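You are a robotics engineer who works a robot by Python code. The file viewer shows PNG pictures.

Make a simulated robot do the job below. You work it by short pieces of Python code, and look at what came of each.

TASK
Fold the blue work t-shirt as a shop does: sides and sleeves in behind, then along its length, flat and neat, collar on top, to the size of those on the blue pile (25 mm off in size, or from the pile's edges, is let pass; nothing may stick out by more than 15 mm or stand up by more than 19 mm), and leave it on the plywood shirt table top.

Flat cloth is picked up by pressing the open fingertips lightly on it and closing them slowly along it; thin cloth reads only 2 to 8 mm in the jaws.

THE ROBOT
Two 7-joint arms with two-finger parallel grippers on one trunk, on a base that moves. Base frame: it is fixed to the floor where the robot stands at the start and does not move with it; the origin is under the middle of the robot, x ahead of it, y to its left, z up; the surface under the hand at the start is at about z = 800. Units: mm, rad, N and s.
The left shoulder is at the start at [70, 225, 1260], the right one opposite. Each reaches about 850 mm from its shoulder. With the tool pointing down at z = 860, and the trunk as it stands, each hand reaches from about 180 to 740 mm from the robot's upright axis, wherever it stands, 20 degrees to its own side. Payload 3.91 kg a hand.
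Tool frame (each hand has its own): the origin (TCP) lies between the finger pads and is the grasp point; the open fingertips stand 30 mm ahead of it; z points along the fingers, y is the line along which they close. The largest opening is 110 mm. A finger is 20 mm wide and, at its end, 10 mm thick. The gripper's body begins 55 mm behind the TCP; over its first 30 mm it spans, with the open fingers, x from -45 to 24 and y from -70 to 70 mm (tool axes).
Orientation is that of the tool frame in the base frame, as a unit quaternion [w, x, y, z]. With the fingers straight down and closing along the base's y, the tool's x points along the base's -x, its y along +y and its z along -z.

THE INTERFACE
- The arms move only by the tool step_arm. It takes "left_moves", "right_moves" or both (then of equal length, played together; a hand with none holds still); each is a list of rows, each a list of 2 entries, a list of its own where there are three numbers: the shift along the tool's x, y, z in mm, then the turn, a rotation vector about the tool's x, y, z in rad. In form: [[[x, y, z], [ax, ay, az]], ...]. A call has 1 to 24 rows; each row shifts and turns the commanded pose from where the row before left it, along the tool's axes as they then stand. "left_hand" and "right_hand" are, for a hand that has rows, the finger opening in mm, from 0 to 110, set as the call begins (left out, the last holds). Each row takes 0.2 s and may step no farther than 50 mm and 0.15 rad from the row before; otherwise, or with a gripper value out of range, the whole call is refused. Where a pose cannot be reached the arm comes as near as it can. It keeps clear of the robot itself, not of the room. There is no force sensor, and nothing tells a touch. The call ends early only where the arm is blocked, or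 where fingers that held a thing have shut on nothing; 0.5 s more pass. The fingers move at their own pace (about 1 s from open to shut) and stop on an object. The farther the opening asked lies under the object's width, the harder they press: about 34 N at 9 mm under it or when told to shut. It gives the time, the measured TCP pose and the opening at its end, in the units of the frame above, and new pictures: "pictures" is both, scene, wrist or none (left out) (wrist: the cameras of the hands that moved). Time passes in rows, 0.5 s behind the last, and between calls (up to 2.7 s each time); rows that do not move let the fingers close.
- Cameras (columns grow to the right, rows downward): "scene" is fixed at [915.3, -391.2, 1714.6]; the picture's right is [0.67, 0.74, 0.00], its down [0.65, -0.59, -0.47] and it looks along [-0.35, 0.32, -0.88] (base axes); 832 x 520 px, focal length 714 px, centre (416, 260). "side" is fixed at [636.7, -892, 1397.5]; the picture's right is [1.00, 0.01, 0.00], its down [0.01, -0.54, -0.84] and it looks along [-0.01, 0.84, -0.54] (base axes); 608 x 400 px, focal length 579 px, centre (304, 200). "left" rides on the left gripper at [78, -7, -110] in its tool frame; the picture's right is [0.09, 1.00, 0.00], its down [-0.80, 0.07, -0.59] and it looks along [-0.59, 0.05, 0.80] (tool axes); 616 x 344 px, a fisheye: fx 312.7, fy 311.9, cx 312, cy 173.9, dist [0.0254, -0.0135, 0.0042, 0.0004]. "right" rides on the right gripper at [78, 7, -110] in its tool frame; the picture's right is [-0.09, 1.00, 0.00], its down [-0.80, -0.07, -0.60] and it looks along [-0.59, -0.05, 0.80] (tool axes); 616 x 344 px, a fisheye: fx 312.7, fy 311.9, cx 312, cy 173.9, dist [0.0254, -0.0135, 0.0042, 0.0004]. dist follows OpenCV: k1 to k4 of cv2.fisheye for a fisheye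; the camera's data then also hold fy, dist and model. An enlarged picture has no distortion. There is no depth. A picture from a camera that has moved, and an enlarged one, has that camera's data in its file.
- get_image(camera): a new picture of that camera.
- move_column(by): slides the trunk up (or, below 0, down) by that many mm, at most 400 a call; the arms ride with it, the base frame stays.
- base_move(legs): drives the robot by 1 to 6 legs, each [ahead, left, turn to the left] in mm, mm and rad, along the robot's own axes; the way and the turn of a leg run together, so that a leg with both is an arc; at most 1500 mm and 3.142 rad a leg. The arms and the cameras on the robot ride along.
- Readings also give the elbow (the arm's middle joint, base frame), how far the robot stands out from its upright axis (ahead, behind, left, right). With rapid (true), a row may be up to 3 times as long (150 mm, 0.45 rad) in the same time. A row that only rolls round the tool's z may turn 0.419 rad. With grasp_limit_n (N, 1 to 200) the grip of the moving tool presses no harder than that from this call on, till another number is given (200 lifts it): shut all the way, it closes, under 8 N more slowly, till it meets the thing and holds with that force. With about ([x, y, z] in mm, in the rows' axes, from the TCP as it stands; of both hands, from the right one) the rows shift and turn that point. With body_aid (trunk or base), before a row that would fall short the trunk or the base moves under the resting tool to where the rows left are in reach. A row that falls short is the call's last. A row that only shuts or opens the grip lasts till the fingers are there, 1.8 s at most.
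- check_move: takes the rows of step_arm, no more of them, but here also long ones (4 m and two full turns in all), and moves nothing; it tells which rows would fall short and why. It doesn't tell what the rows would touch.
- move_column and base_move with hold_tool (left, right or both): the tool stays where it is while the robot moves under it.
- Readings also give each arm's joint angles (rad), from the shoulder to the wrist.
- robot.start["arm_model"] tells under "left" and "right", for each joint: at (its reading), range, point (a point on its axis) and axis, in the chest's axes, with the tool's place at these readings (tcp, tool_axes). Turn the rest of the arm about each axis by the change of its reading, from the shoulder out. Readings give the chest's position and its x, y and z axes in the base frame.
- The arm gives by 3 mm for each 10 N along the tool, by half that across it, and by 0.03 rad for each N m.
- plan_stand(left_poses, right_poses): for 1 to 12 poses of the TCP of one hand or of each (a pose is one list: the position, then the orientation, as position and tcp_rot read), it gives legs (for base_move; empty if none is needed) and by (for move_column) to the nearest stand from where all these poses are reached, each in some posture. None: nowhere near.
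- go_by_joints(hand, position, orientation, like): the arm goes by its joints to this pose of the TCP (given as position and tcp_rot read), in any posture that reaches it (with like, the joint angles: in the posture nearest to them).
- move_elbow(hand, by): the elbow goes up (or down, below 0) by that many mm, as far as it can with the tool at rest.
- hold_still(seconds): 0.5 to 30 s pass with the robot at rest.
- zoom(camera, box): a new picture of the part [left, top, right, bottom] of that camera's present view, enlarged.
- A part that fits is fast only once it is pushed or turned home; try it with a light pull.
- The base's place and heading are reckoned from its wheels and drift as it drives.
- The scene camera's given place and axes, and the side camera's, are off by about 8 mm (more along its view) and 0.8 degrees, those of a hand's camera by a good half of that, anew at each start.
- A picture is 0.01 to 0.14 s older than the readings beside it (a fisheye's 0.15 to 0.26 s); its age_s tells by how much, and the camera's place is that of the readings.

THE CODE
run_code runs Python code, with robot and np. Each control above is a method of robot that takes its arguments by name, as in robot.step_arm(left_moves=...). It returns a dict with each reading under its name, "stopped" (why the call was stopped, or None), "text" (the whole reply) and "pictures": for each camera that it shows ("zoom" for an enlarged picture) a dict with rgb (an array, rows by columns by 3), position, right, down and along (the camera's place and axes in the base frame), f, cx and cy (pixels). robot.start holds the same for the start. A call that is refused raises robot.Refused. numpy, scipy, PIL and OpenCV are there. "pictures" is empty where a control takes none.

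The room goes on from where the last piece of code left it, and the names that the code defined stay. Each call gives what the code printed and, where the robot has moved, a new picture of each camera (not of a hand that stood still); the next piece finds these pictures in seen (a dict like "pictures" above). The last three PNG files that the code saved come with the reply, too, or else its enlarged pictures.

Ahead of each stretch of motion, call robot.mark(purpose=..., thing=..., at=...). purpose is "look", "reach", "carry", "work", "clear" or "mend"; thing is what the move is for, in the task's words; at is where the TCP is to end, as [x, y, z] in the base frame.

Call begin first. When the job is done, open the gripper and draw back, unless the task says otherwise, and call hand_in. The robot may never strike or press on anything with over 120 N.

Request:
begin()

```text
The code runs in /workdir/runs/start0.
time: 0.0
left_position: [560.6, 91.3, 1089.9]
left_tcp_rot: [0.0, 0.0, 1.0, 0.0]
left_finger_gap: 110.0
left_joint angles: [2.101, 0.239, -2.124, 1.351, -1.279, 0.586, 2.625]
left_elbow: [330.0, 279.0, 1401.0]
right_position: [386.4, -364.5, 1066.8]
right_tcp_rot: [-0.001, 0.0, 1.0, 0.001]
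right_finger_gap: 110.0
right_joint angles: [-0.269, 2.049, 0.272, 2.112, -1.295, 0.374, 2.293]
right_elbow: [126.0, -489.0, 1393.0]
trunk travel left (down, up): [-755.0, 185.0]
robot x, y, heading: [0.2, -3.4, 0.001]
stands out: [610.0, 260.0, 360.0, 570.0]
chest position: [5.0, -1.8, 1260.2]
chest axes: [[1.0, 0.0, -0.004], [0.0, 1.0, 0.0014], [0.004, -0.0014, 1.0]]
at 0 s; pictures: scene, right, left, side
```

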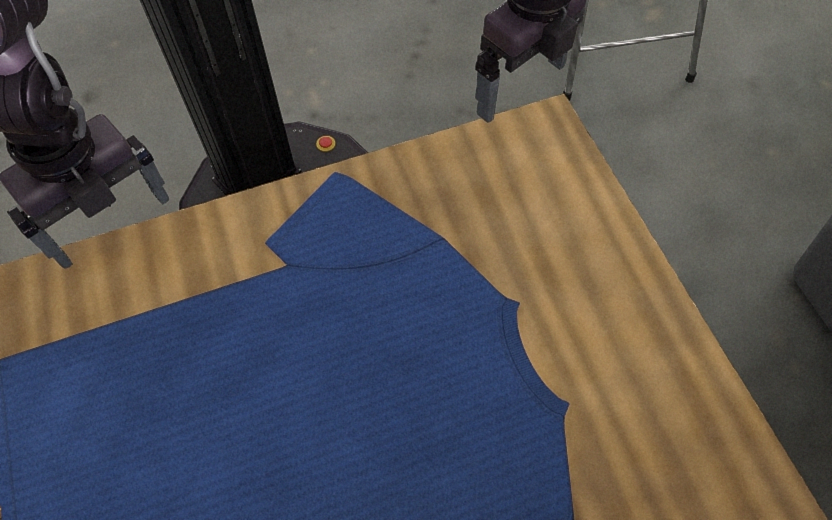

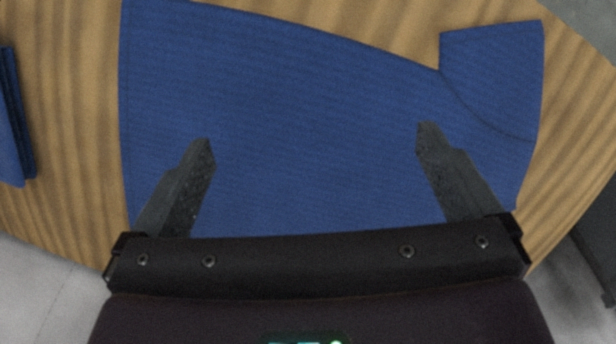

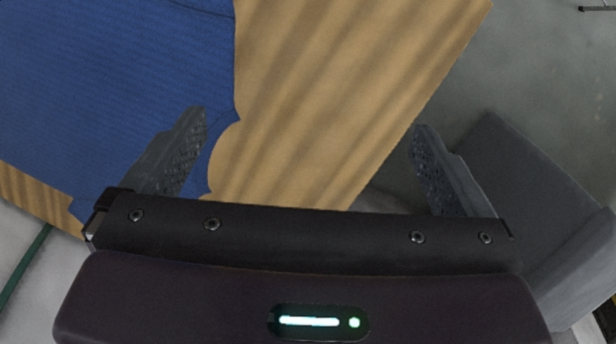

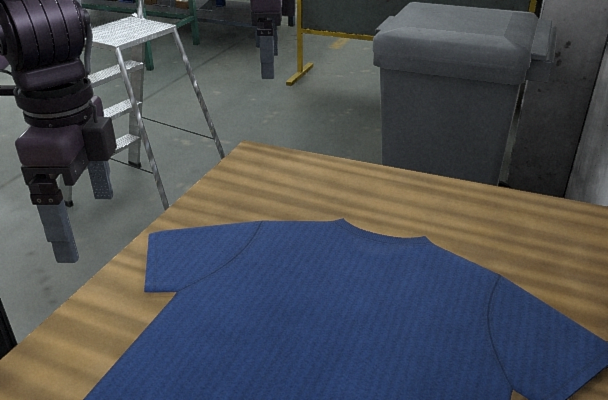

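```python
import numpy as np, cv2, json
from PIL import Image
st=robot.start
for k,v in st.items():
    if k not in('pictures','text'): print(k, v)
for k,p in st['pictures'].items():
    print(k,{a:(b if a!='rgb' else b.shape) for a,b in p.items()})
```

```text
stopped None
time 0.0
left_position [560.6, 91.3, 1089.9]
left_tcp_rot [0.0, 0.0, 1.0, 0.0]
left_finger_gap 110.0
left_joint angles [2.101, 0.239, -2.124, 1.351, -1.279, 0.586, 2.625]
left_elbow [330.0, 279.0, 1401.0]
right_position [386.4, -364.5, 1066.8]
right_tcp_rot [-0.001, 0.0, 1.0, 0.001]
right_finger_gap 110.0
right_joint angles [-0.269, 2.049, 0.272, 2.112, -1.295, 0.374, 2.293]
right_elbow [126.0, -489.0, 1393.0]
trunk travel left (down, up) [-755.0, 185.0]
robot x, y, heading [0.2, -3.4, 0.001]
stands out [610.0, 260.0, 360.0, 570.0]
chest position [5.0, -1.8, 1260.2]
chest axes [[1.0, 0.0, -0.004], [0.0, 1.0, 0.0014], [0.004, -0.0014, 1.0]]
arm_model {'left': {'at': [2.10068, 0.23859, -2.12476, 1.35019, -1.2795, 0.58713, 2.62498], 'range': [[-1.15192, 2.96706], [-0.40143, 2.56563], [-2.56563, 2.56563], [0.03491, 2.51327], [-1.46608, 1.46608], [-2.00713, 2.00713], [-3.00197, 3.00197]], 'point': [[65.0, 156.8, 0.2], [65.0, 226.8, 0.1], [140.3, 248.1, 44.6], [324.7, 281.4, 141.4], [513.9, 74.4, 86.2], [550.5, 94.8, 24.0], [550.9, 94.7, -31.0]], 'axis': [[0.0, -1.0, 0.0014], [-0.5089, 0.0012, 0.8608], [-0.8364, -0.2371, -0.4941], [0.3258, 0.51, -0.7961], [-0.7197, -0.4123, -0.5586], [-0.4937, 0.8696, -0.0058], [-0.0076, 0.0023, 1.0]], 'slides': [False, False, False, False, False, False, False], 'tcp': [551.9, 94.4, -166.0], 'tool_axes': [[-1.0, 0.0003, -0.0076], [0.0003, 1.0, -0.0023], [0.0076, -0.0023, -1.0]]}, 'right': {'at': [-0.26826, 2.04832, 0.2714, 2.11115, -1.29573, 0.37385, 2.29406], 'range': [[-1.15192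, 2.96706], [-0.40143, 2.56563], [-2.56563, 2.56563], [0.03491, 2.51327], [-1.46608, 1.46608], [-2.00713, 2.00713], [-3.00197, 3.00197]], 'point': [[65.0, -153.2, 0.7], [65.0, -223.2, 0.8], [75.8, -303.1, 40.8], [120.8, -487.0, 133.8], [358.0, -340.7, 70.6], [376.6, -361.3, 0.9], [377.0, -361.4, -54.1]], 'axis': [[0.0, -1.0, 0.0014], [-0.9653, 0.0004, 0.2613], [0.1201, -0.8875, 0.4448], [-0.0352, 0.444, 0.8953], [0.6134, -0.6977, 0.3701], [0.7497, 0.6617, 0.0048], [0.007, -0.0008, -1.0]], 'slides': [False, False, False, False, False, False, False], 'tcp': [377.9, -361.5, -189.1], 'tool_axes': [[-1.0, 0.0002, -0.007], [0.0002, 1.0, -0.0008], [0.007, -0.0008, -1.0]]}}
scene {'position': array([ 915.3, -391.2, 1714.6]), 'right': array([0.671 , 0.7415, 0.    ]), 'down': array([ 0.6525, -0.5904, -0.475 ]), 'along': array([-0.3522,  0.3187, -0.88  ]), 'f': 714.3, 'cx': 416.0, 'cy': 260.0, 'age_s': 0.034, 'rgb': (520, 832, 3)}
right {'position': array([ 308.1, -357.9, 1177.3]), 'right': array([0.0877, 0.9961, 0.0027]), 'down': array([ 0.8012, -0.0721,  0.594 ]), 'along': array([ 0.5919, -0.0499, -0.8045]), 'f': 312.7, 'cx': 312.0, 'cy': 173.9, 'fy': 311.9, 'dist': array([ 0.0254, -0.0135,  0.0042,  0.0004]), 'model': 'fisheye', 'age_s': 0.228, 'rgb': (344, 616, 3)}
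left {'position': array([ 483.1,   85.3, 1200. ]), 'right': array([-0.088 ,  0.9961,  0.0013]), 'down': array([0.8008, 0.07  , 0.5948]), 'along': array([ 0.5924,  0.0534, -0.8039]), 'f': 312.7, 'cx': 312.0, 'cy': 173.9, 'fy': 311.9, 'dist': array([ 0.0254, -0.0135,  0.0042,  0.0004]), 'model': 'fisheye', 'age_s': 0.167, 'rgb': (344, 616, 3)}
side {'position': array([ 636.7, -892. , 1397.5]), 'right': array([0.9999, 0.0139, 0.    ]), 'down': array([ 0.0074, -0.5361, -0.8441]), 'along': array([-0.0117,  0.8441, -0.5361]), 'f': 579.1, 'cx': 304.0, 'cy': 200.0, 'age_s': 0.049, 'rgb': (400, 608, 3)}
at 0 s; pictures: none, as the robot has not moved
```

```python
def proj(p,P):
    P=np.asarray(P,float); d=P-p['position']
    x=d@p['right']; y=d@p['down']; z=d@p['along']
    if p.get('model')=='fisheye':
        r=np.hypot(x,y); th=np.arctan2(r,z); k=p['dist']
        thd=th*(1+k[0]*th**2+k[1]*th**4+k[2]*th**6+k[3]*th**8)
        s=thd/np.maximum(r,1e-9)
        u=p['cx']+p['f']*x*s; v=p['cy']+p['fy']*y*s
        bad=th>1.4
    else:
        u=p['cx']+p['f']*x/z; v=p['cy']+p['f']*y/z; bad=z<=1
    return np.stack([np.where(bad,-1e4,u),np.where(bad,-1e4,v)],-1)
def ray(p,uv):
    uv=np.asarray(uv,float)
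    a=(uv[...,0]-p['cx'])/p['f']; b=(uv[...,1]-p['cy'])/p.get('fy',p['f'])
    if p.get('model')=='fisheye':
        thd=np.hypot(a,b); th=thd.copy(); k=p['dist']
        for i in range(15):
            th=thd/(1+k[0]*th**2+k[1]*th**4+k[2]*th**6+k[3]*th**8)
        s=np.sin(th)/np.maximum(thd,1e-9); x=a*s;y=b*s;z=np.cos(th)
    else: x,y,z=a,b,np.ones_like(a)
    d=x[...,None]*p['right']+y[...,None]*p['down']+z[...,None]*p['along']
    return d/np.linalg.norm(d,axis=-1,keepdims=True)
def back(p,uv,z=800):
    d=ray(p,uv); t=(z-p['position'][2])/d[...,2]
    return p['position']+t[...,None]*d
def ortho(p,xr=(100,1200),yr=(-1300,500),z=800,s=2.0,grid=100):
    # picture: up = +x, left = +y
    xs=np.arange(xr[1],xr[0],-s); ys=np.arange(yr[1],yr[0],-s)
    X,Y=np.meshgrid(xs,ys,indexing='ij')
    uv=proj(p,np.stack([X,Y,np.full_like(X,z)],-1)).astype(np.float32)
    im=cv2.remap(np.ascontiguousarray(p['rgb']),uv[...,0],uv[...,1],cv2.INTER_CUBIC)
    if grid:
        ov=im.copy()
        for x in range(int(np.ceil(xr[0]/grid))*grid,int(xr[1])+1,grid):
            r=int(round((xr[1]-x)/s)); cv2.line(ov,(0,r),(im.shape[1],r),(255,255,255),1)
        for y in range(int(np.ceil(yr[0]/grid))*grid,int(yr[1])+1,grid):
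            c=int(round((yr[1]-y)/s)); cv2.line(ov,(c,0),(c,im.shape[0]),(255,255,255),1)
        im=cv2.addWeighted(im,0.8,ov,0.2,0)
        for x in range(int(np.ceil(xr[0]/grid))*grid,int(xr[1])+1,grid):
            r=int(round((xr[1]-x)/s)); cv2.putText(im,str(x),(2,r-2),0,0.35,(255,255,0),1)
        for y in range(int(np.ceil(yr[0]/grid))*grid,int(yr[1])+1,grid):
            c=int(round((yr[1]-y)/s)); cv2.putText(im,str(y),(c+2,10),0,0.35,(255,255,0),1)
    return im
def save(im,n): Image.fromarray(np.ascontiguousarray(im)).save(n)
P0=st['pictures']
save(ortho(P0['scene'],s=1.7),'a.png'); save(ortho(P0['right'],s=1.7),'b.png');
save(np.vstack([ortho(P0['side'],s=2),ortho(P0['left'],s=2)]),'c.png')
```

```text
at 0 s; pictures: a.png, b.png, c.png
```

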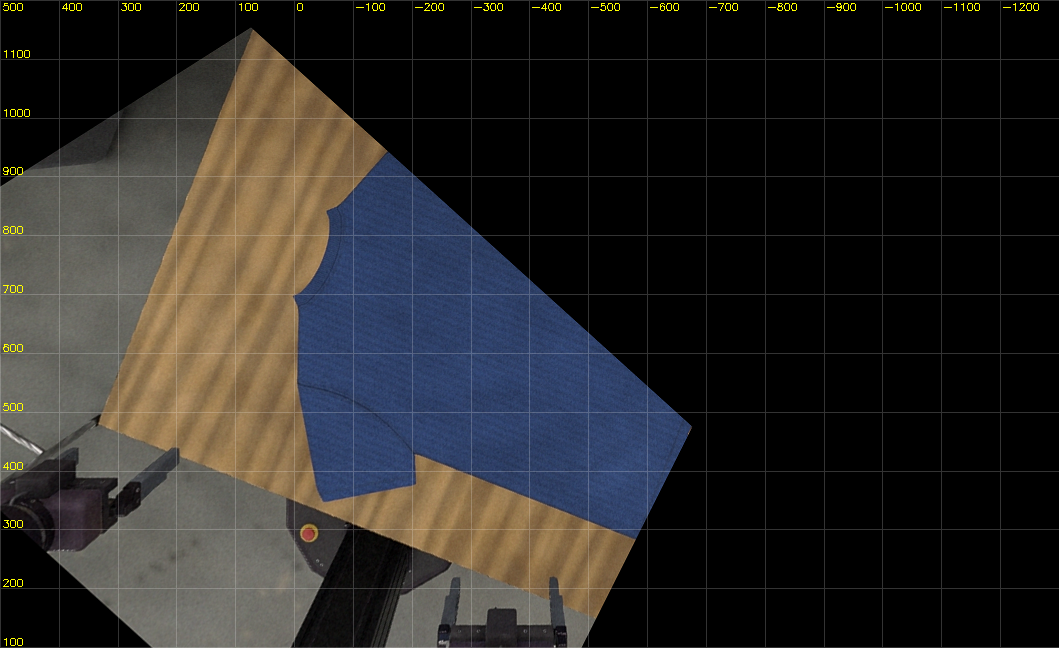

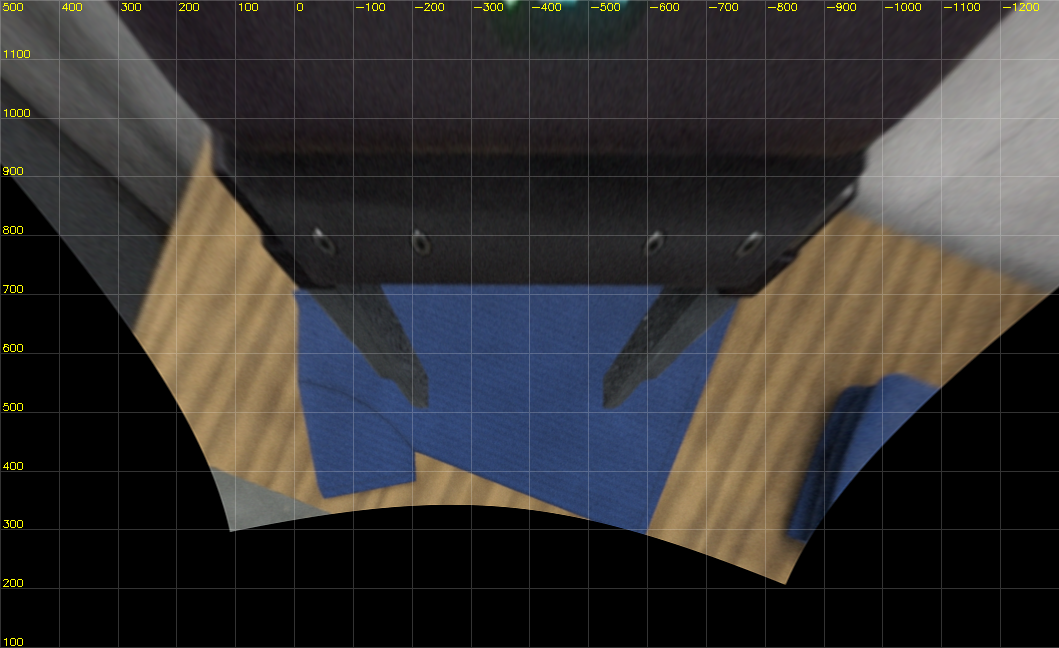

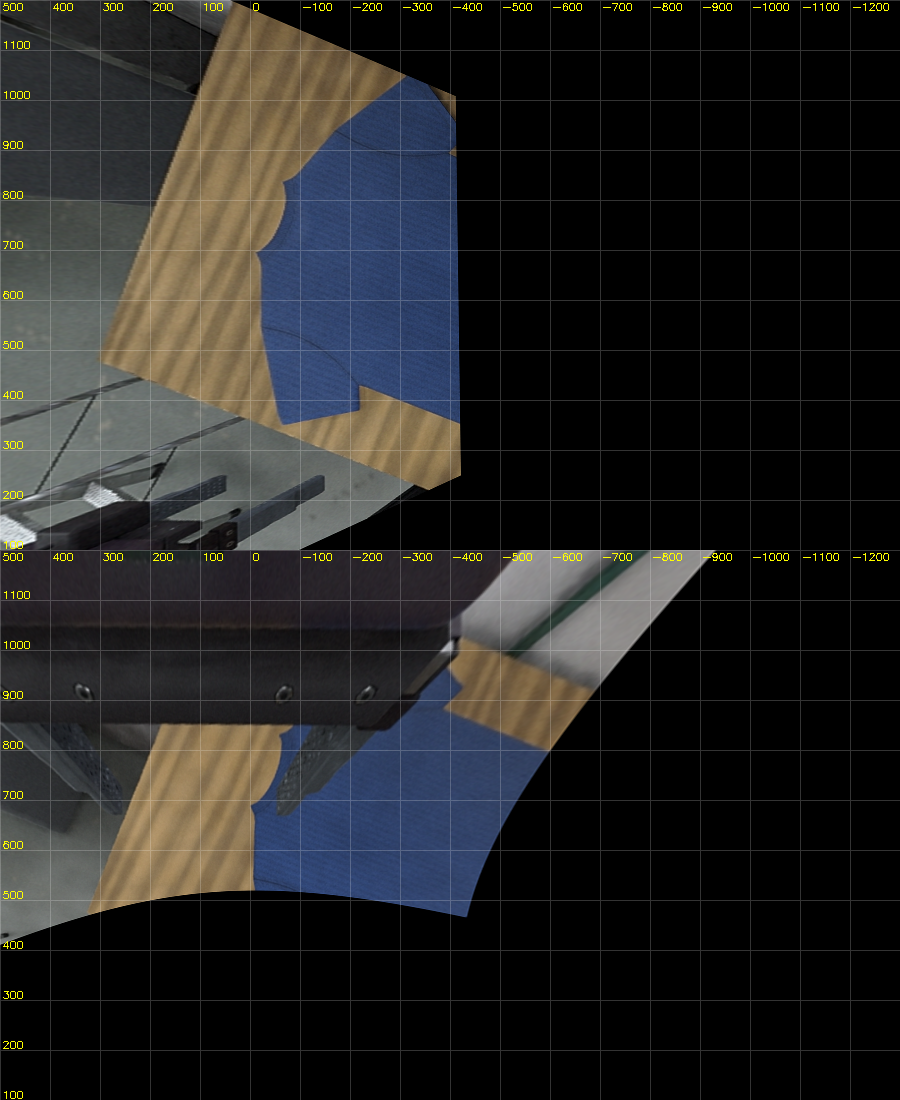

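```python
z1=robot.zoom(camera='scene',box=[460,270,660,440])
z2=robot.zoom(camera='right',box=[0,20,160,220])
z3=robot.zoom(camera='side',box=[300,180,470,290])
for z,n in((z1,'a'),(z2,'b'),(z3,'c')):
    p=z['pictures']['zoom']; print({a:(b if a!='rgb' else b.shape) for a,b in p.items()}); save(p['rgb'],n+'.png')
```

```text
{'position': array([ 915.3, -391.2, 1714.6]), 'right': array([0.671 , 0.7415, 0.    ]), 'down': array([ 0.6525, -0.5904, -0.475 ]), 'along': array([-0.3522,  0.3187, -0.88  ]), 'f': 2185.1, 'cx': -24.5, 'cy': -30.6, 'age_s': 0.034, 'rgb': (520, 832, 3)}
{'position': array([ 308.1, -357.9, 1177.3]), 'right': array([0.0877, 0.9961, 0.0027]), 'down': array([ 0.8012, -0.0721,  0.594 ]), 'along': array([ 0.5919, -0.0499, -0.8045]), 'f': 513.7, 'cx': 887.6, 'cy': 469.7, 'age_s': 0.228, 'rgb': (616, 616, 3)}
{'position': array([ 636.7, -892. , 1397.5]), 'right': array([0.9999, 0.0139, 0.    ]), 'down': array([ 0.0074, -0.5361, -0.8441]), 'along': array([-0.0117,  0.8441, -0.5361]), 'f': 2071.0, 'cx': 14.3, 'cy': 74.8, 'age_s': 0.049, 'rgb': (400, 608, 3)}
at 0 s; pictures: a.png, b.png, c.png
```

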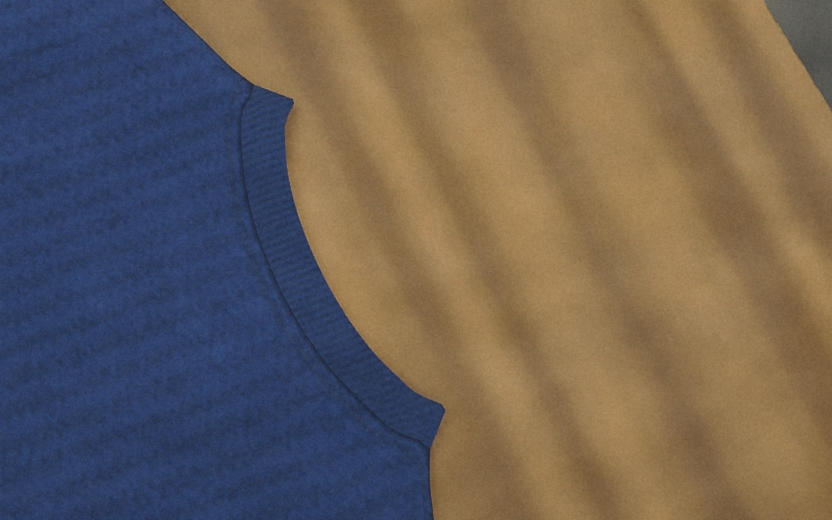

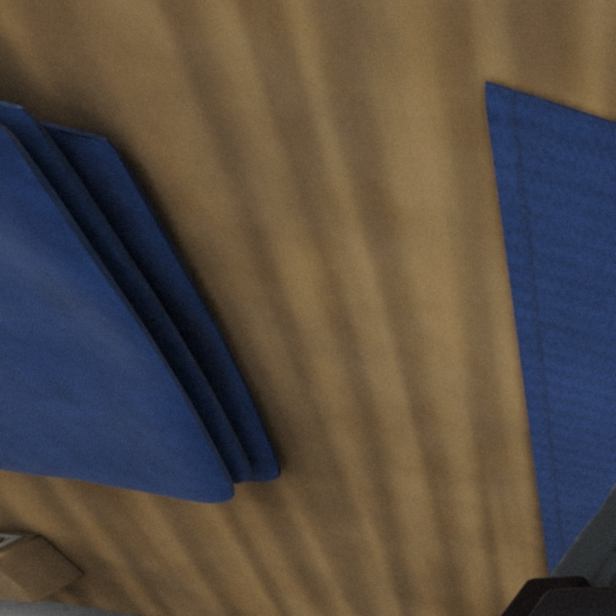

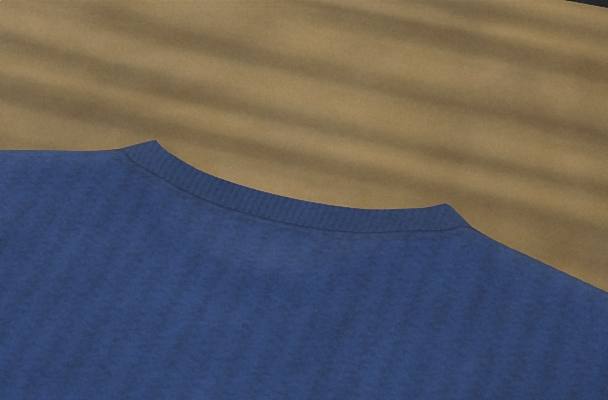

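```python
z1=robot.zoom(camera='scene',box=[150,60,410,230])
z2=robot.zoom(camera='scene',box=[480,0,832,220])
z3=robot.zoom(camera='side',box=[0,100,300,400])
for z,n in((z1,'a'),(z2,'b'),(z3,'c')):
    p=z['pictures']['zoom']; save(p['rgb'],n+'.png')
Z1=z1['pictures']['zoom']
for nm,uv in dict(corner=(563,95),edge0=(0,265),edge1=(828,519),collarN=(519,303),collarF=(569,403),shoulderN=(444,238),sleeveTop=(337,172),sleeveBot=(265,243),armpit=(287,265),side=(0,358)).items():
    print(nm,back(P0['scene'],uv).round(0))
for nm,uv in dict(corner=(241,142),collarN=(343,218),collarF=(428,236),shoulderN=(263,221),sleeveTop=(149,233),sleeveBot=(144,292),armpit=(176,293),shoulderF=(501,275),armpitF=(513,391)).items():
    print('side',nm,back(P0['side'],uv).round(0))
```

```text
corner [482. 330. 800.]
edge0 [ 151. -513.  800.]
edge1 [1151.   71.  800.]
collarN [698.   1. 800.]
collarF [842. -54. 800.]
shoulderN [550.  -4. 800.]
sleeveTop [351. -47. 800.]
sleeveBot [ 379. -206.  800.]
armpit [ 430. -204.  800.]
side [ 283. -579.  800.]
side corner [476. 294. 800.]
side collarN [696. -12. 800.]
side collarF [843. -66. 800.]
side shoulderN [550. -24. 800.]
side sleeveTop [351. -64. 800.]
side sleeveBot [ 381. -219.  800.]
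side armpit [ 431. -220.  800.]
side shoulderF [ 942. -170.  800.]
side armpitF [ 895. -399.  800.]
at 0 s; pictures: a.png, b.png, c.png
```

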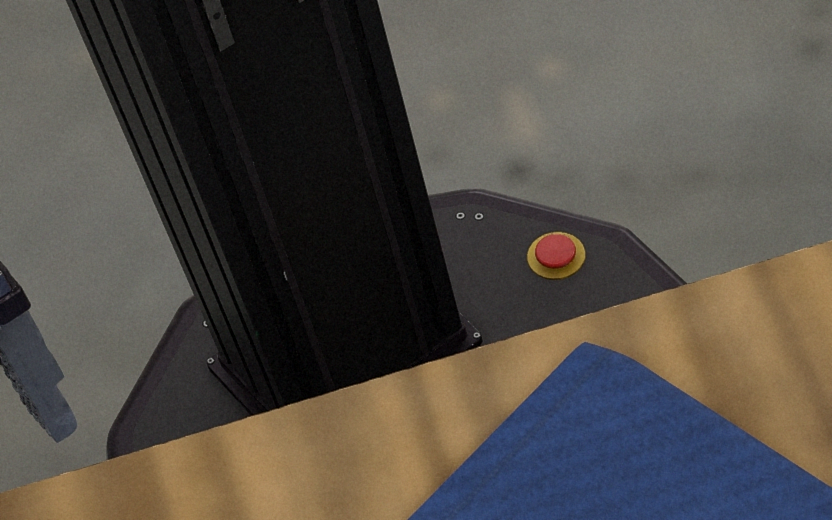

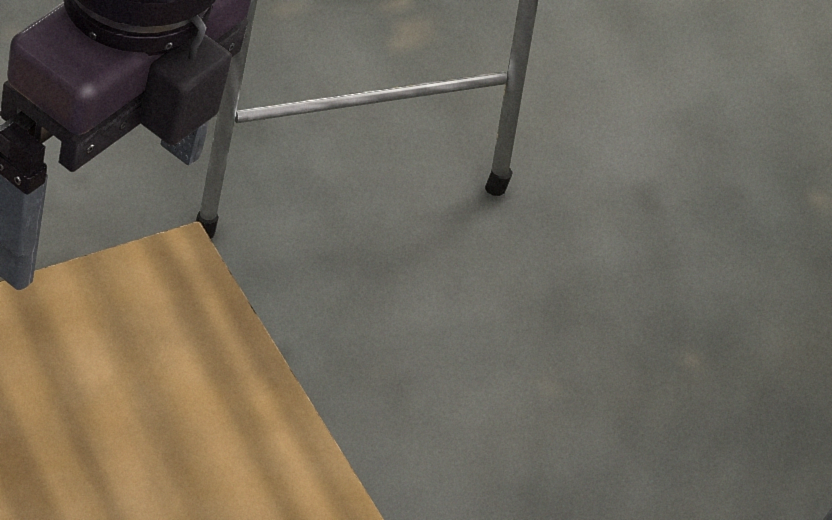

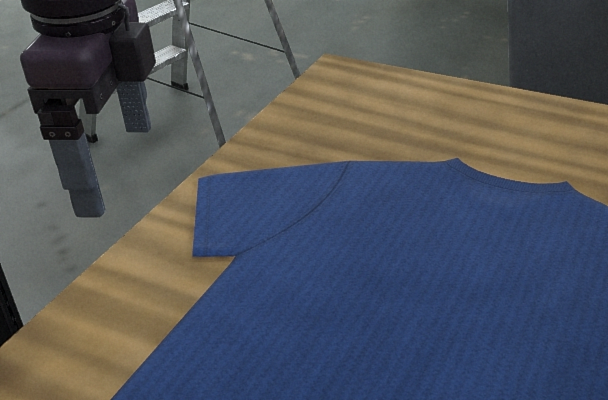

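```python
for z in (150,200,250,300,350):
    print(z,[back(Z1,uv,z)[:2].round(0).tolist() for uv in [(470,190),(627,227),(685,283),(190,297),(108,440),(556,252),(210,362),(477,337)]])
from scipy.spatial.transform import Rotation as R
from scipy.optimize import least_squares
AM=st['arm_model']
def fk(side,q,full=False):
    m=AM[side]; Rm=np.eye(3); t=np.zeros(3); pts=[]
    for i in range(7):
        ax=np.array(m['axis'][i]); ax=ax/np.linalg.norm(ax); p=np.array(m['point'][i])
        pts.append(Rm@p+t)
        Ri=R.from_rotvec(ax*(q[i]-m['at'][i])).as_matrix()
        t=Rm@(p-Ri@p)+t; Rm=Rm@Ri
    tcp=Rm@np.array(m['tcp'])+t; A=Rm@np.array(m['tool_axes']).T
    return (tcp,A,pts) if full else (tcp,A)
for s in('left','right'):
    print(s,[np.round(x,0) for x in fk(s,np.zeros(7),True)[2]],fk(s,np.zeros(7)))
```

```text
150 [[-254.0, 224.0], [-126.0, 303.0], [-44.0, 301.0], [-325.0, -33.0], [-247.0, -169.0], [-147.0, 238.0], [-255.0, -59.0], [-121.0, 129.0]]
200 [[-217.0, 204.0], [-93.0, 280.0], [-13.0, 279.0], [-285.0, -44.0], [-210.0, -177.0], [-113.0, 218.0], [-218.0, -70.0], [-88.0, 112.0]]
250 [[-180.0, 184.0], [-60.0, 258.0], [18.0, 257.0], [-246.0, -56.0], [-172.0, -184.0], [-79.0, 197.0], [-181.0, -81.0], [-55.0, 95.0]]
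300 [[-142.0, 165.0], [-26.0, 236.0], [48.0, 235.0], [-206.0, -67.0], [-135.0, -191.0], [-45.0, 177.0], [-143.0, -91.0], [-22.0, 79.0]]
350 [[-105.0, 145.0], [7.0, 214.0], [79.0, 212.0], [-166.0, -79.0], [-98.0, -198.0], [-11.0, 157.0], [-106.0, -102.0], [12.0, 62.0]]
left [array([ 65., 157.,   0.]), array([ 65., 227.,   0.]), array([ 65., 227., -90.]), array([  86.,  226., -300.]), array([  67.,  226., -585.]), array([  68.,  226., -660.]), array([  68.,  226., -715.])] (array([  68.33303453,  225.63289908, -849.99930317]), array([[-1.00002056e+00, -7.93490219e-05,  4.08995102e-03],
       [-6.68614340e-05,  1.00000194e+00, -1.21793903e-03],
       [-4.08917200e-03, -1.22051857e-03, -1.00002242e+00]]))
right [array([  65., -153.,    1.]), array([  65., -223.,    1.]), array([  65., -223.,  -89.]), array([  86., -224., -299.]), array([  67., -224., -584.]), array([  68., -224., -659.]), array([  68., -224., -714.])] (array([  68.20071492, -224.36390776, -849.27620605]), array([[-1.00001648e+00,  9.43608692e-05,  4.00918717e-03],
       [ 9.41758032e-05,  9.99999294e-01, -1.44236646e-03],
       [-4.00916595e-03, -1.44336441e-03, -1.00001574e+00]]))
at 0 s; pictures: none, as the robot has not moved
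```

```python
TH=np.radians(-21.35)
RT=R.from_euler('z',TH).as_matrix()   # table frame -> base frame
def T2B(p): return np.asarray(p,float)@RT.T
def B2T(p): return np.asarray(p,float)@RT
def toolR(yaw_deg,tiltX=0,tiltY=0):
    # tool x points to heading yaw (deg, table frame), fingers down; tiltY>0: fingers lean to +X'; tiltX>0: fingers lean to +Y'
    a=np.radians(yaw_deg); x=np.array([np.cos(a),np.sin(a),0]); z=np.array([0,0,-1.]); y=np.cross(z,x)
    M=np.stack([x,y,z],1)
    return R.from_rotvec(np.radians([tiltX,-tiltY,0])).as_matrix()@M
def ik(side,p,A,q0,w=0.5):
    rg=np.array(AM[side]['range']); lo=rg[:,0]+0.03; hi=rg[:,1]-0.03
    q0=np.clip(q0,lo+1e-4,hi-1e-4)
    def f(q):
        t,B=fk(side,q)
        return np.r_[t-p,300*R.from_matrix(A@B.T).as_rotvec(),w*(q-q0)]
    r=least_squares(f,q0,bounds=(lo,hi),max_nfev=60)
    return r.x,np.linalg.norm(r.fun[:6])
qL=np.array(st['left_joint angles']); qR=np.array(st['right_joint angles'])
for cz in (1260,1160):
  for z in (830,930,1030):
    q=qL.copy(); out=[]
    for x in (450,350,250,200):
        q,e=ik('left',np.array([x,255,z-cz]),toolR(90),q); out.append((x,round(e)))
    q=qL.copy()
    for x in (550,650,690,720,750,780):
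        q,e=ik('left',np.array([x,255,z-cz]),toolR(90),q); out.append((x,round(e)))
    print(cz,z,out)
def pose(r,side):
    q=r[side+'_tcp_rot']; return np.array(r[side+'_position'],float),R.from_quat([q[1],q[2],q[3],q[0]]).as_matrix()
def rows_from(p0,A0,way):
    rows=[];p=p0;A=A0
    for p1,A1 in way:
        rows.append([(A.T@(p1-p)).tolist(),R.from_matrix(A.T@A1).as_rotvec().tolist()]); p,A=p1,A1
    return rows
def seg(p0,A0,p1,A1,n=None,step=40,rot=0.14):
    rv=R.from_matrix(A0.T@A1).as_rotvec()
    if n is None: n=max(1,int(np.ceil(max(np.linalg.norm(p1-p0)/step,np.linalg.norm(rv)/rot))))
    return [(p0+(p1-p0)*k/n,A0@R.from_rotvec(rv*k/n).as_matrix()) for k in range(1,n+1)]
p,A=pose(st,'left')
way=seg(p,A,np.array([260,255,930.]),toolR(90))
r=robot.check_move(left_moves=rows_from(p,A,way)); print(r['text'])
```

```text
1260 830 [(450, 0), (350, 0), (250, 0), (200, 0), (550, 0), (650, 0), (690, 29), (720, 52), (750, 74), (780, 98)]
1260 930 [(450, 0), (350, 0), (250, 7), (200, 41), (550, 0), (650, 0), (690, 15), (720, 37), (750, 60), (780, 82)]
1260 1030 [(450, 0), (350, 0), (250, 43), (200, 84), (550, 0), (650, 0), (690, 15), (720, 37), (750, 58), (780, 80)]
1160 830 [(450, 0), (350, 0), (250, 7), (200, 41), (550, 0), (650, 0), (690, 15), (720, 37), (750, 60), (780, 82)]
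1160 930 [(450, 0), (350, 0), (250, 43), (200, 84), (550, 0), (650, 0), (690, 15), (720, 37), (750, 58), (780, 80)]
1160 1030 [(450, 0), (350, 0), (250, 39), (200, 82), (550, 0), (650, 2), (690, 29), (720, 49), (750, 70), (780, 91)]
every row is in reach
at 0 s; pictures: scene, side
```

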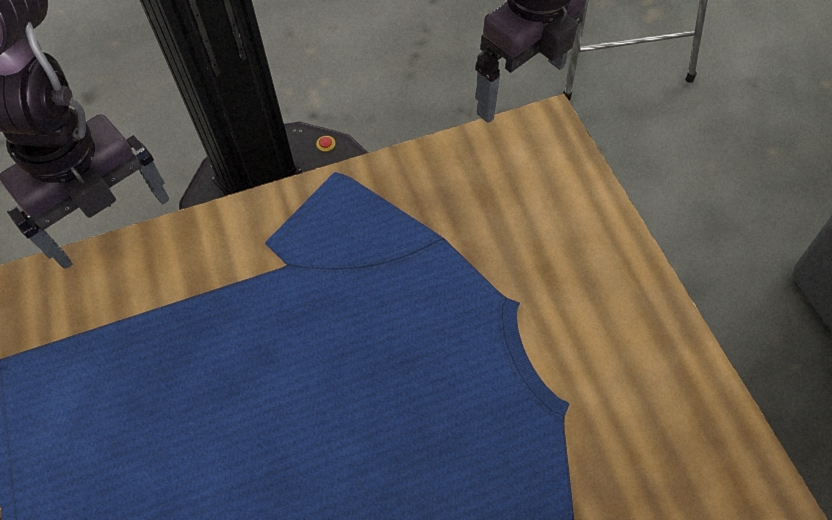

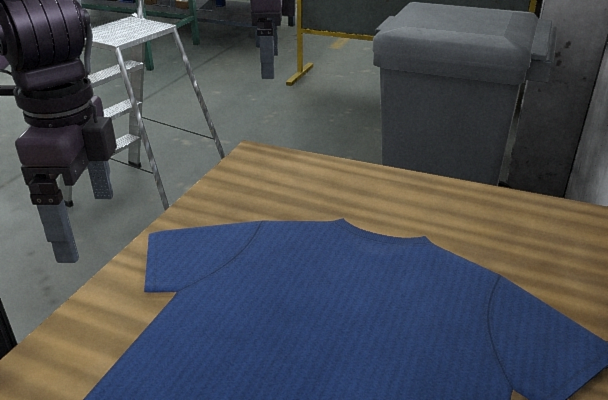

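```python
def show(r):
    print('t',r['time'],'stopped',r['stopped'])
    for s in('left','right'):
        p,A=pose(r,s); Tz=B2T(A[:,2]); Tx=B2T(A[:,0])
        print(s,'T',B2T(p).round(1),'yaw',round(np.degrees(np.arctan2(Tx[1],Tx[0])),1),'z',Tz.round(3),'gap',r[s+'_finger_gap'],'q',r[s+'_joint angles'],'elb',B2T(r[s+'_elbow']).round(0))
    b=r['robot x, y, heading']; print('base T',B2T([b[0],b[1],0])[:2].round(1),'head',round(np.degrees(b[2]-TH),2),'chest z',r['chest position'][2],'stands',r['stands out'])
def ease(n):
    t=np.arange(1,n+1)/n; return 0.5*t+0.5*(3*t**2-2*t**3)
def seg2(p0,A0,p1,A1,n):
    rv=R.from_matrix(A0.T@A1).as_rotvec()
    return [(p0+(p1-p0)*s,A0@R.from_rotvec(rv*s).as_matrix()) for s in ease(n)]
tgt=np.array([260,255,930.])
robot.mark(purpose='reach',thing='near sleeve of the blue work t-shirt',at=tgt.tolist())
p,A=pose(st,'left')
way=seg2(p,A,tgt,toolR(90),14)
r=robot.step_arm(left_moves=rows_from(p,A,way),left_hand=45); last=r
show(r)
```

```text
t 3.5 stopped None
left T [149.3 332.9 929.3] yaw 111.5 z [ 0.    -0.004 -1.   ] gap 45.4 q [1.815, 1.34, -2.176, 2.512, -1.297, -0.26, 1.122] elb [ -42.  534. 1271.]
right T [ 492.5 -197.8 1066.8] yaw -158.6 z [-0.003  0.001 -1.   ] gap 110.0 q [-0.281, 2.053, 0.274, 2.105, -1.288, 0.375, 2.293] elb [ 297. -408. 1394.]
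base T [ 1.4 -3.1] head 21.41 chest z 1261.2 stands [440.0, 260.0, 580.0, 570.0]
at 3 s; pictures: scene, left, side
```

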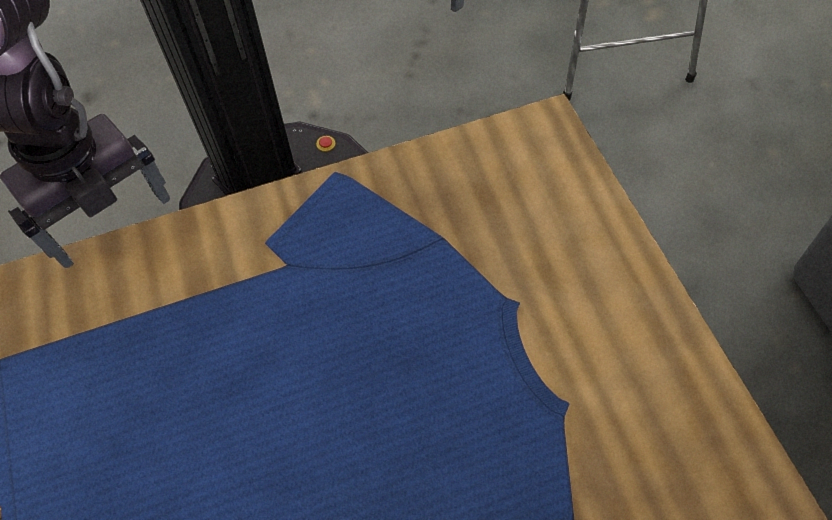

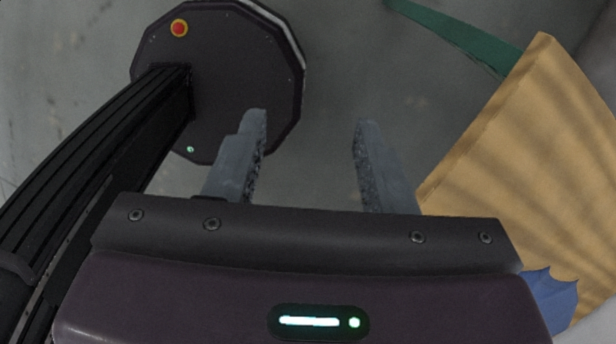

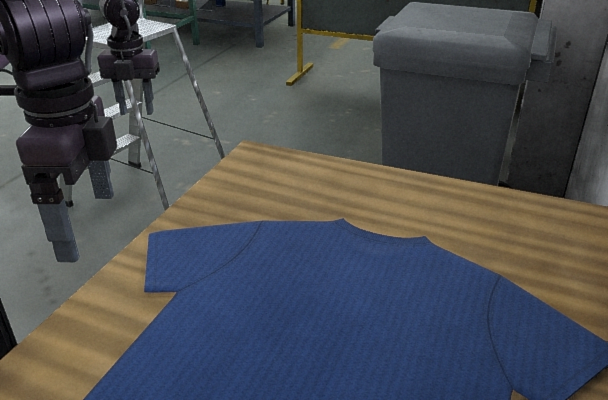

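```python
PL1=seen['left']
def orthoT(p,xr=(250,1200),yr=(-1200,550),z=800,s=2.0,grid=100):
    q=dict(p)
    for k in('position','right','down','along'): q[k]=B2T(p[k])
    return ortho(q,xr,yr,z,s,grid)
def backT(p,uv,z=800): return B2T(back(p,uv,z))
z=robot.zoom(camera='left',box=[300,0,616,230]); save(np.clip(z['pictures']['zoom']['rgb'].astype(float)*1.5,0,255).astype(np.uint8),'a.png')
im=orthoT(PL1,xr=(-300,900),yr=(-600,650),z=230,s=2); save(np.clip(im*1.4,0,255).astype(np.uint8),'b.png')
print(backT(PL1,[(384,3),(395,10)],0), backT(PL1,[(541,32),(416,192)],800))
```

```text
[[360.25209287 425.17650916   0.        ]
 [403.57871964 423.91337152   0.        ]] [[302.8750157  472.31291858 800.        ]
 [300.66282557 272.19921933 800.        ]]
at 3 s; pictures: a.png, b.png
```

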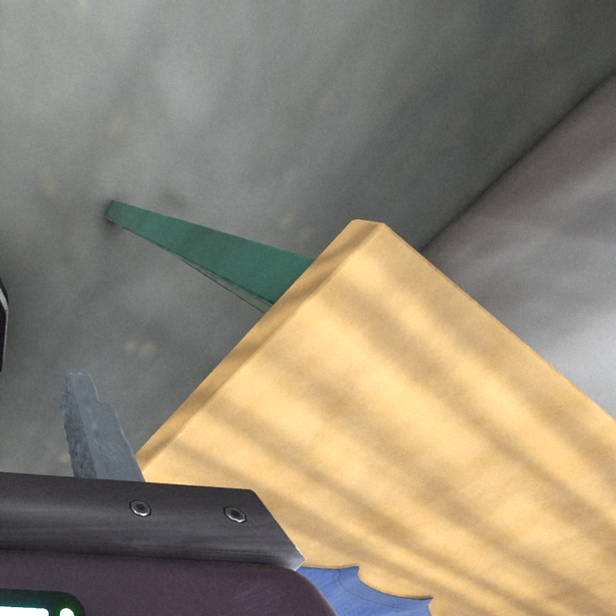

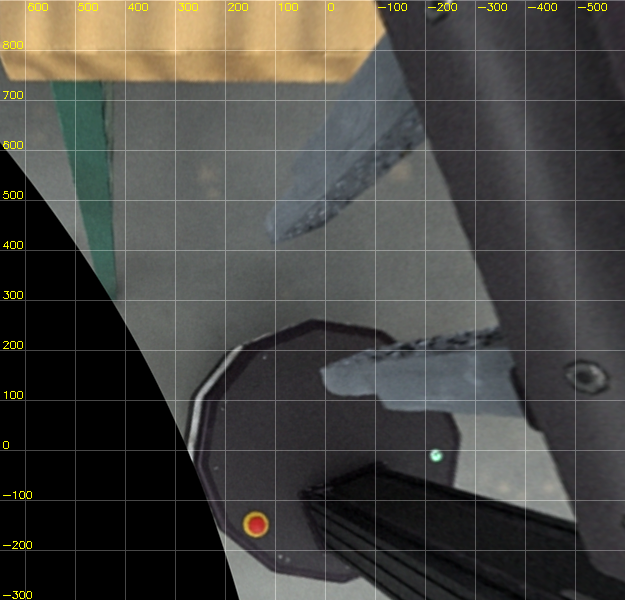

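```python
def leg_to(r,XY,head=0.0):
    b=r['robot x, y, heading']; D=T2B([XY[0],XY[1],0])[:2]-np.array(b[:2])
    c,s=np.cos(b[2]),np.sin(b[2]); D=np.array([[c,s],[-s,c]])@D
    th=TH+np.radians(head)-b[2]
    M=np.eye(2) if abs(th)<1e-4 else np.array([[np.sin(th),-(1-np.cos(th))],[1-np.cos(th),np.sin(th)]])/th
    v=np.linalg.solve(M,D); return [float(v[0]),float(v[1]),float(th)]
leg=leg_to(last,(125,-180)); print(leg)
robot.mark(purpose='reach',thing='near side of the blue work t-shirt',at=T2B([385,75,930]).tolist())
r=robot.base_move(legs=[leg]); last=r; show(r)
PR2=robot.get_image(camera='right')['pictures']['right']; PL2=robot.get_image(camera='left')['pictures']['left']
save(orthoT(PR2,xr=(250,1200),yr=(-1300,300),s=1.5),'a.png')
```

```text
[89.08644908872068, -197.92905976115156, -0.3736277953007894]
t 5.6 stopped None
left T [382.5  79.1 929.7] yaw 90.7 z [-0.001  0.003 -1.   ] gap 45.4 q [1.815, 1.333, -2.176, 2.515, -1.3, -0.264, 1.124] elb [ 275.  335. 1271.]
right T [ 519.9 -538.2 1066.4] yaw -179.0 z [-0.003  0.004 -1.   ] gap 110.0 q [-0.279, 2.053, 0.274, 2.103, -1.29, 0.375, 2.292] elb [ 263. -666. 1394.]
base T [ 125.2 -179.2] head 1.07 chest z 1261.1 stands [440.0, 260.0, 580.0, 570.0]
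at 6 s; pictures: scene, right, left, side, a.png
```

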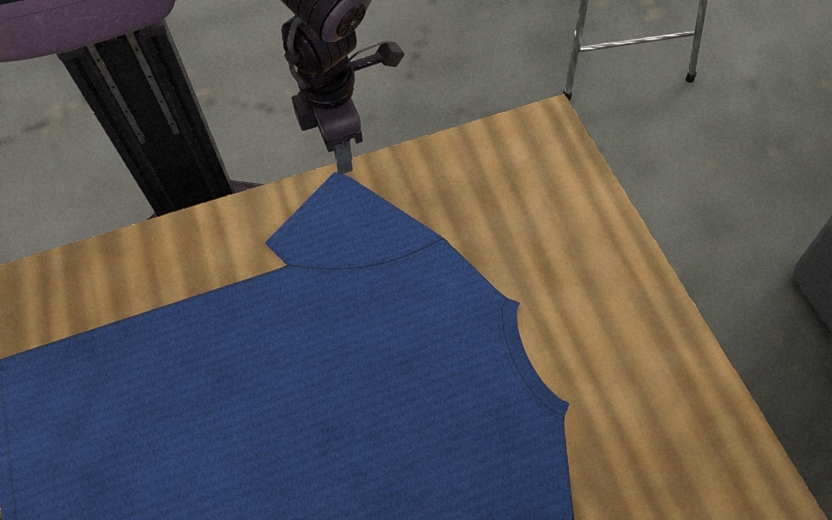

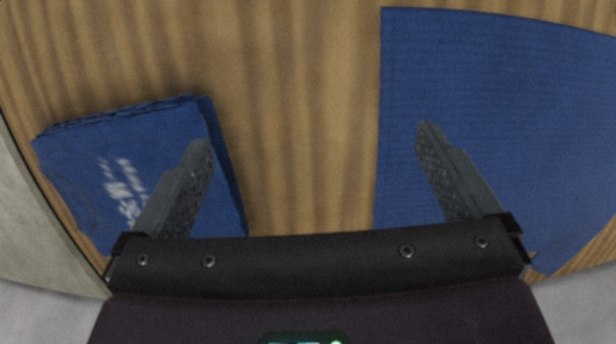

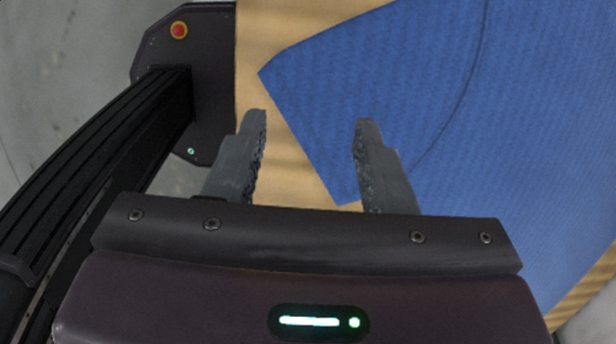

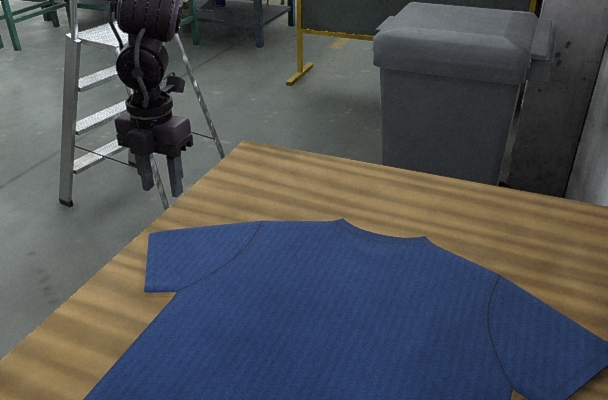

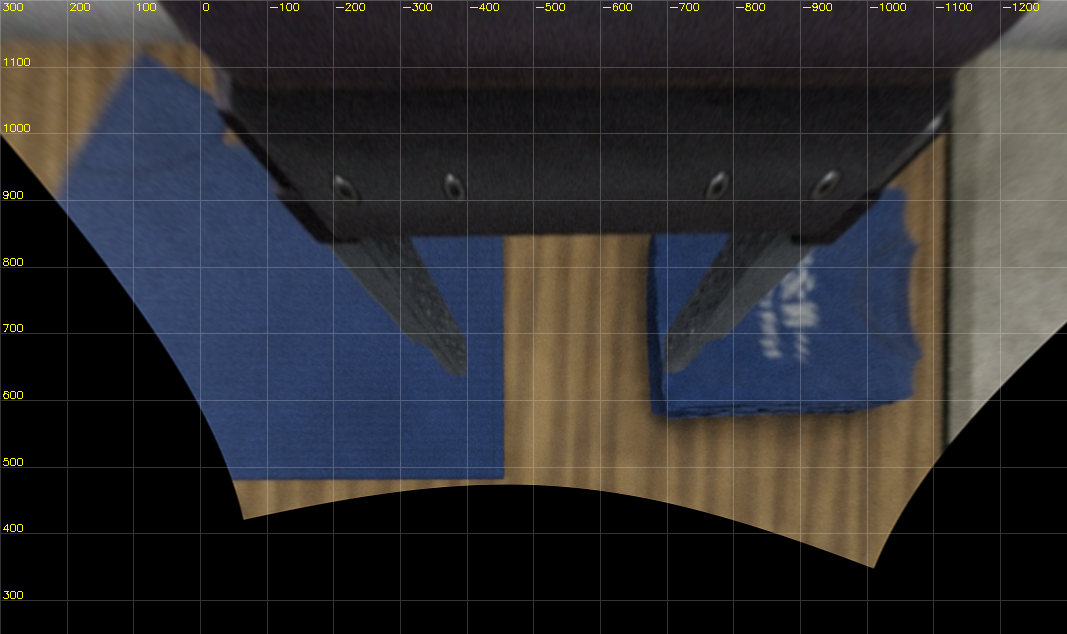

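```python
ZP=robot.zoom(camera='right',box=[20,70,260,280])['pictures']['zoom']
ZPa=robot.zoom(camera='right',box=[150,75,250,175])['pictures']['zoom']
ZPb=robot.zoom(camera='right',box=[20,100,150,280])['pictures']['zoom']
def br(im,g=1.5): return np.clip(im.astype(float)*g,0,255).astype(np.uint8)
save(br(ZP['rgb']),'a.png'); save(np.hstack([br(ZPa['rgb']),br(ZPb['rgb'])]),'b.png')
save(br(orthoT(ZP,xr=(520,960),yr=(-1130,-620),z=830,s=0.6,grid=50)),'c.png')
ZP0=z2=None
```

```text
at 6 s; pictures: a.png, b.png, c.png
```

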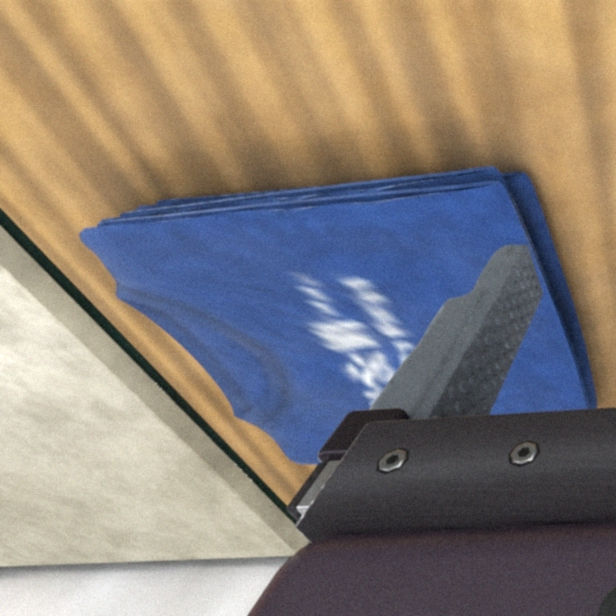

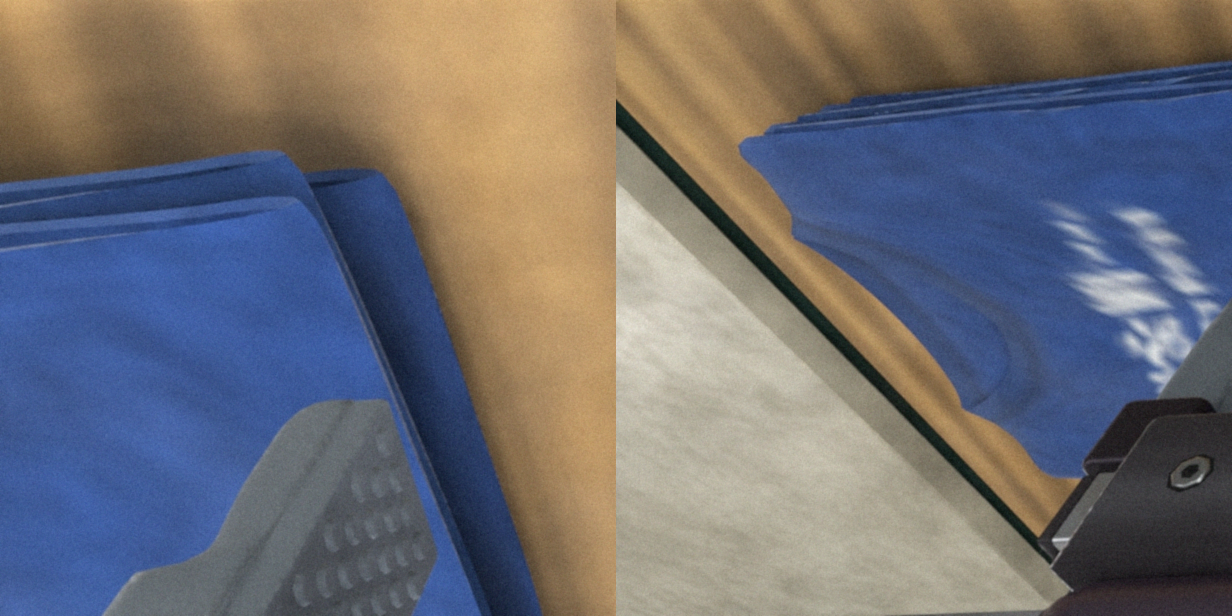

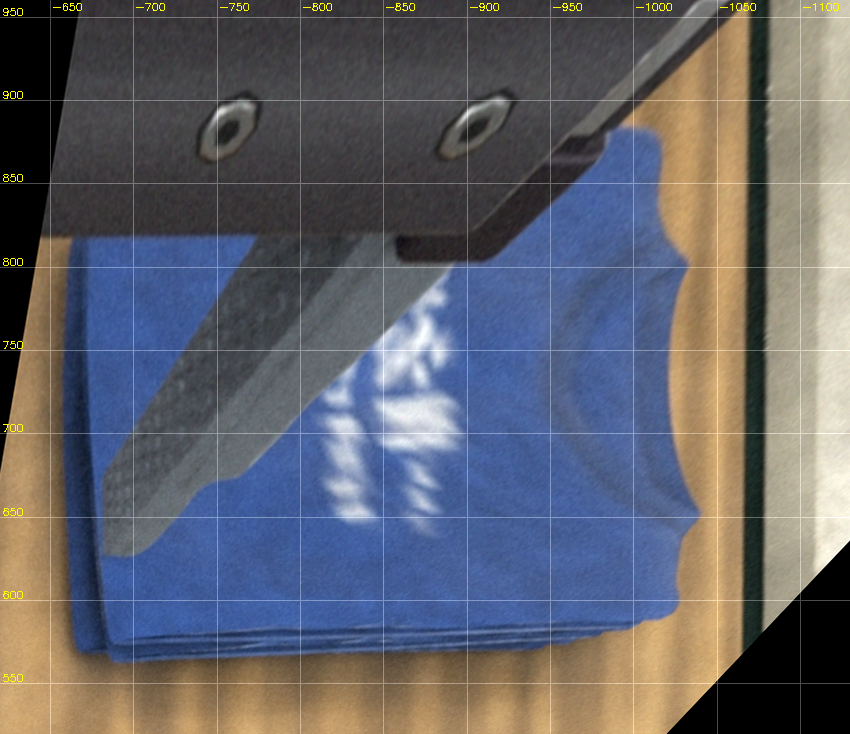

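```python
def tri(obs):
    A=np.zeros((3,3));b=np.zeros(3)
    for p,uv in obs:
        d=ray(p,uv); M=np.eye(3)-np.outer(d,d); A+=M; b+=M@p['position']
    X=np.linalg.solve(A,b)
    res=[np.linalg.norm(np.cross(X-p['position'],ray(p,uv))) for p,uv in obs]
    return B2T(X).round(1),np.round(res,1)
ZR0={k:P0['right'][k] for k in('position','right','down','along')}; ZR0.update(f=513.7,cx=887.6,cy=469.7)
print('pile bottom near-left',tri([(ZR0,(107,138)),(ZPa,(382,172))]))
for z in(800,810,820,830):
    print(z,'first view: bottom NL,FL, top FL',backT(ZR0,[(107,138),(280,477),(233,499),(100,484)],z)[:,:2].round(0).tolist())
    print('   now: bottom NL, top NL, top NR, tipN, tipF, FR',backT(ZPa,[(382,172),(300,200)],z)[:,:2].round(0).tolist(),backT(ZP,[(82,232),(117,296),(236,416),(290,462)],z)[:,:2].round(0).tolist())
print('hem corner',tri([(ZR0,(486,82)),(PR2,(382,7))]), backT(ZR0,(486,82)),backT(PR2,(382,7)))
ZL=robot.zoom(camera='left',box=[230,20,430,220])['pictures']['zoom']; save(ZL['rgb'],'a.png')
ZR=robot.zoom(camera='right',box=[340,0,440,80])['pictures']['zoom']; save(ZR['rgb'],'b.png')
save(np.hstack([orthoT(PL2,xr=(250,750),yr=(-200,300),s=1,grid=50),orthoT(P0['scene'],xr=(250,750),yr=(-200,300),s=1,grid=50)]),'c.png')
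```

```text
pile bottom near-left (array([ 578.6, -678.6,  797.9]), array([2.8, 2.8]))
800 first view: bottom NL,FL, top FL [[575.0, -675.0], [848.0, -676.0], [891.0, -729.0], [904.0, -839.0]]
   now: bottom NL, top NL, top NR, tipN, tipF, FR [[581.0, -678.0], [586.0, -700.0]] [[605.0, -1062.0], [669.0, -1083.0], [833.0, -1075.0], [916.0, -1060.0]]
810 first view: bottom NL,FL, top FL [[571.0, -663.0], [837.0, -664.0], [878.0, -715.0], [891.0, -822.0]]
   now: bottom NL, top NL, top NR, tipN, tipF, FR [[577.0, -674.0], [583.0, -696.0]] [[600.0, -1048.0], [663.0, -1068.0], [823.0, -1060.0], [904.0, -1046.0]]
820 first view: bottom NL,FL, top FL [[566.0, -651.0], [825.0, -652.0], [866.0, -702.0], [878.0, -806.0]]
   now: bottom NL, top NL, top NR, tipN, tipF, FR [[573.0, -670.0], [579.0, -691.0]] [[596.0, -1034.0], [657.0, -1054.0], [812.0, -1046.0], [891.0, -1032.0]]
830 first view: bottom NL,FL, top FL [[562.0, -639.0], [814.0, -640.0], [853.0, -688.0], [865.0, -789.0]]
   now: bottom NL, top NL, top NR, tipN, tipF, FR [[570.0, -666.0], [575.0, -687.0]] [[592.0, -1020.0], [651.0, -1039.0], [802.0, -1031.0], [879.0, -1018.0]]
hem corner (array([ 482.2, -451.6,  792.2]), array([1.7, 1.7])) [ 479.22103685 -446.87381814  800.        ] [ 482.99042977 -453.06939357  800.        ]
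at 6 s; pictures: a.png, b.png, c.png
```

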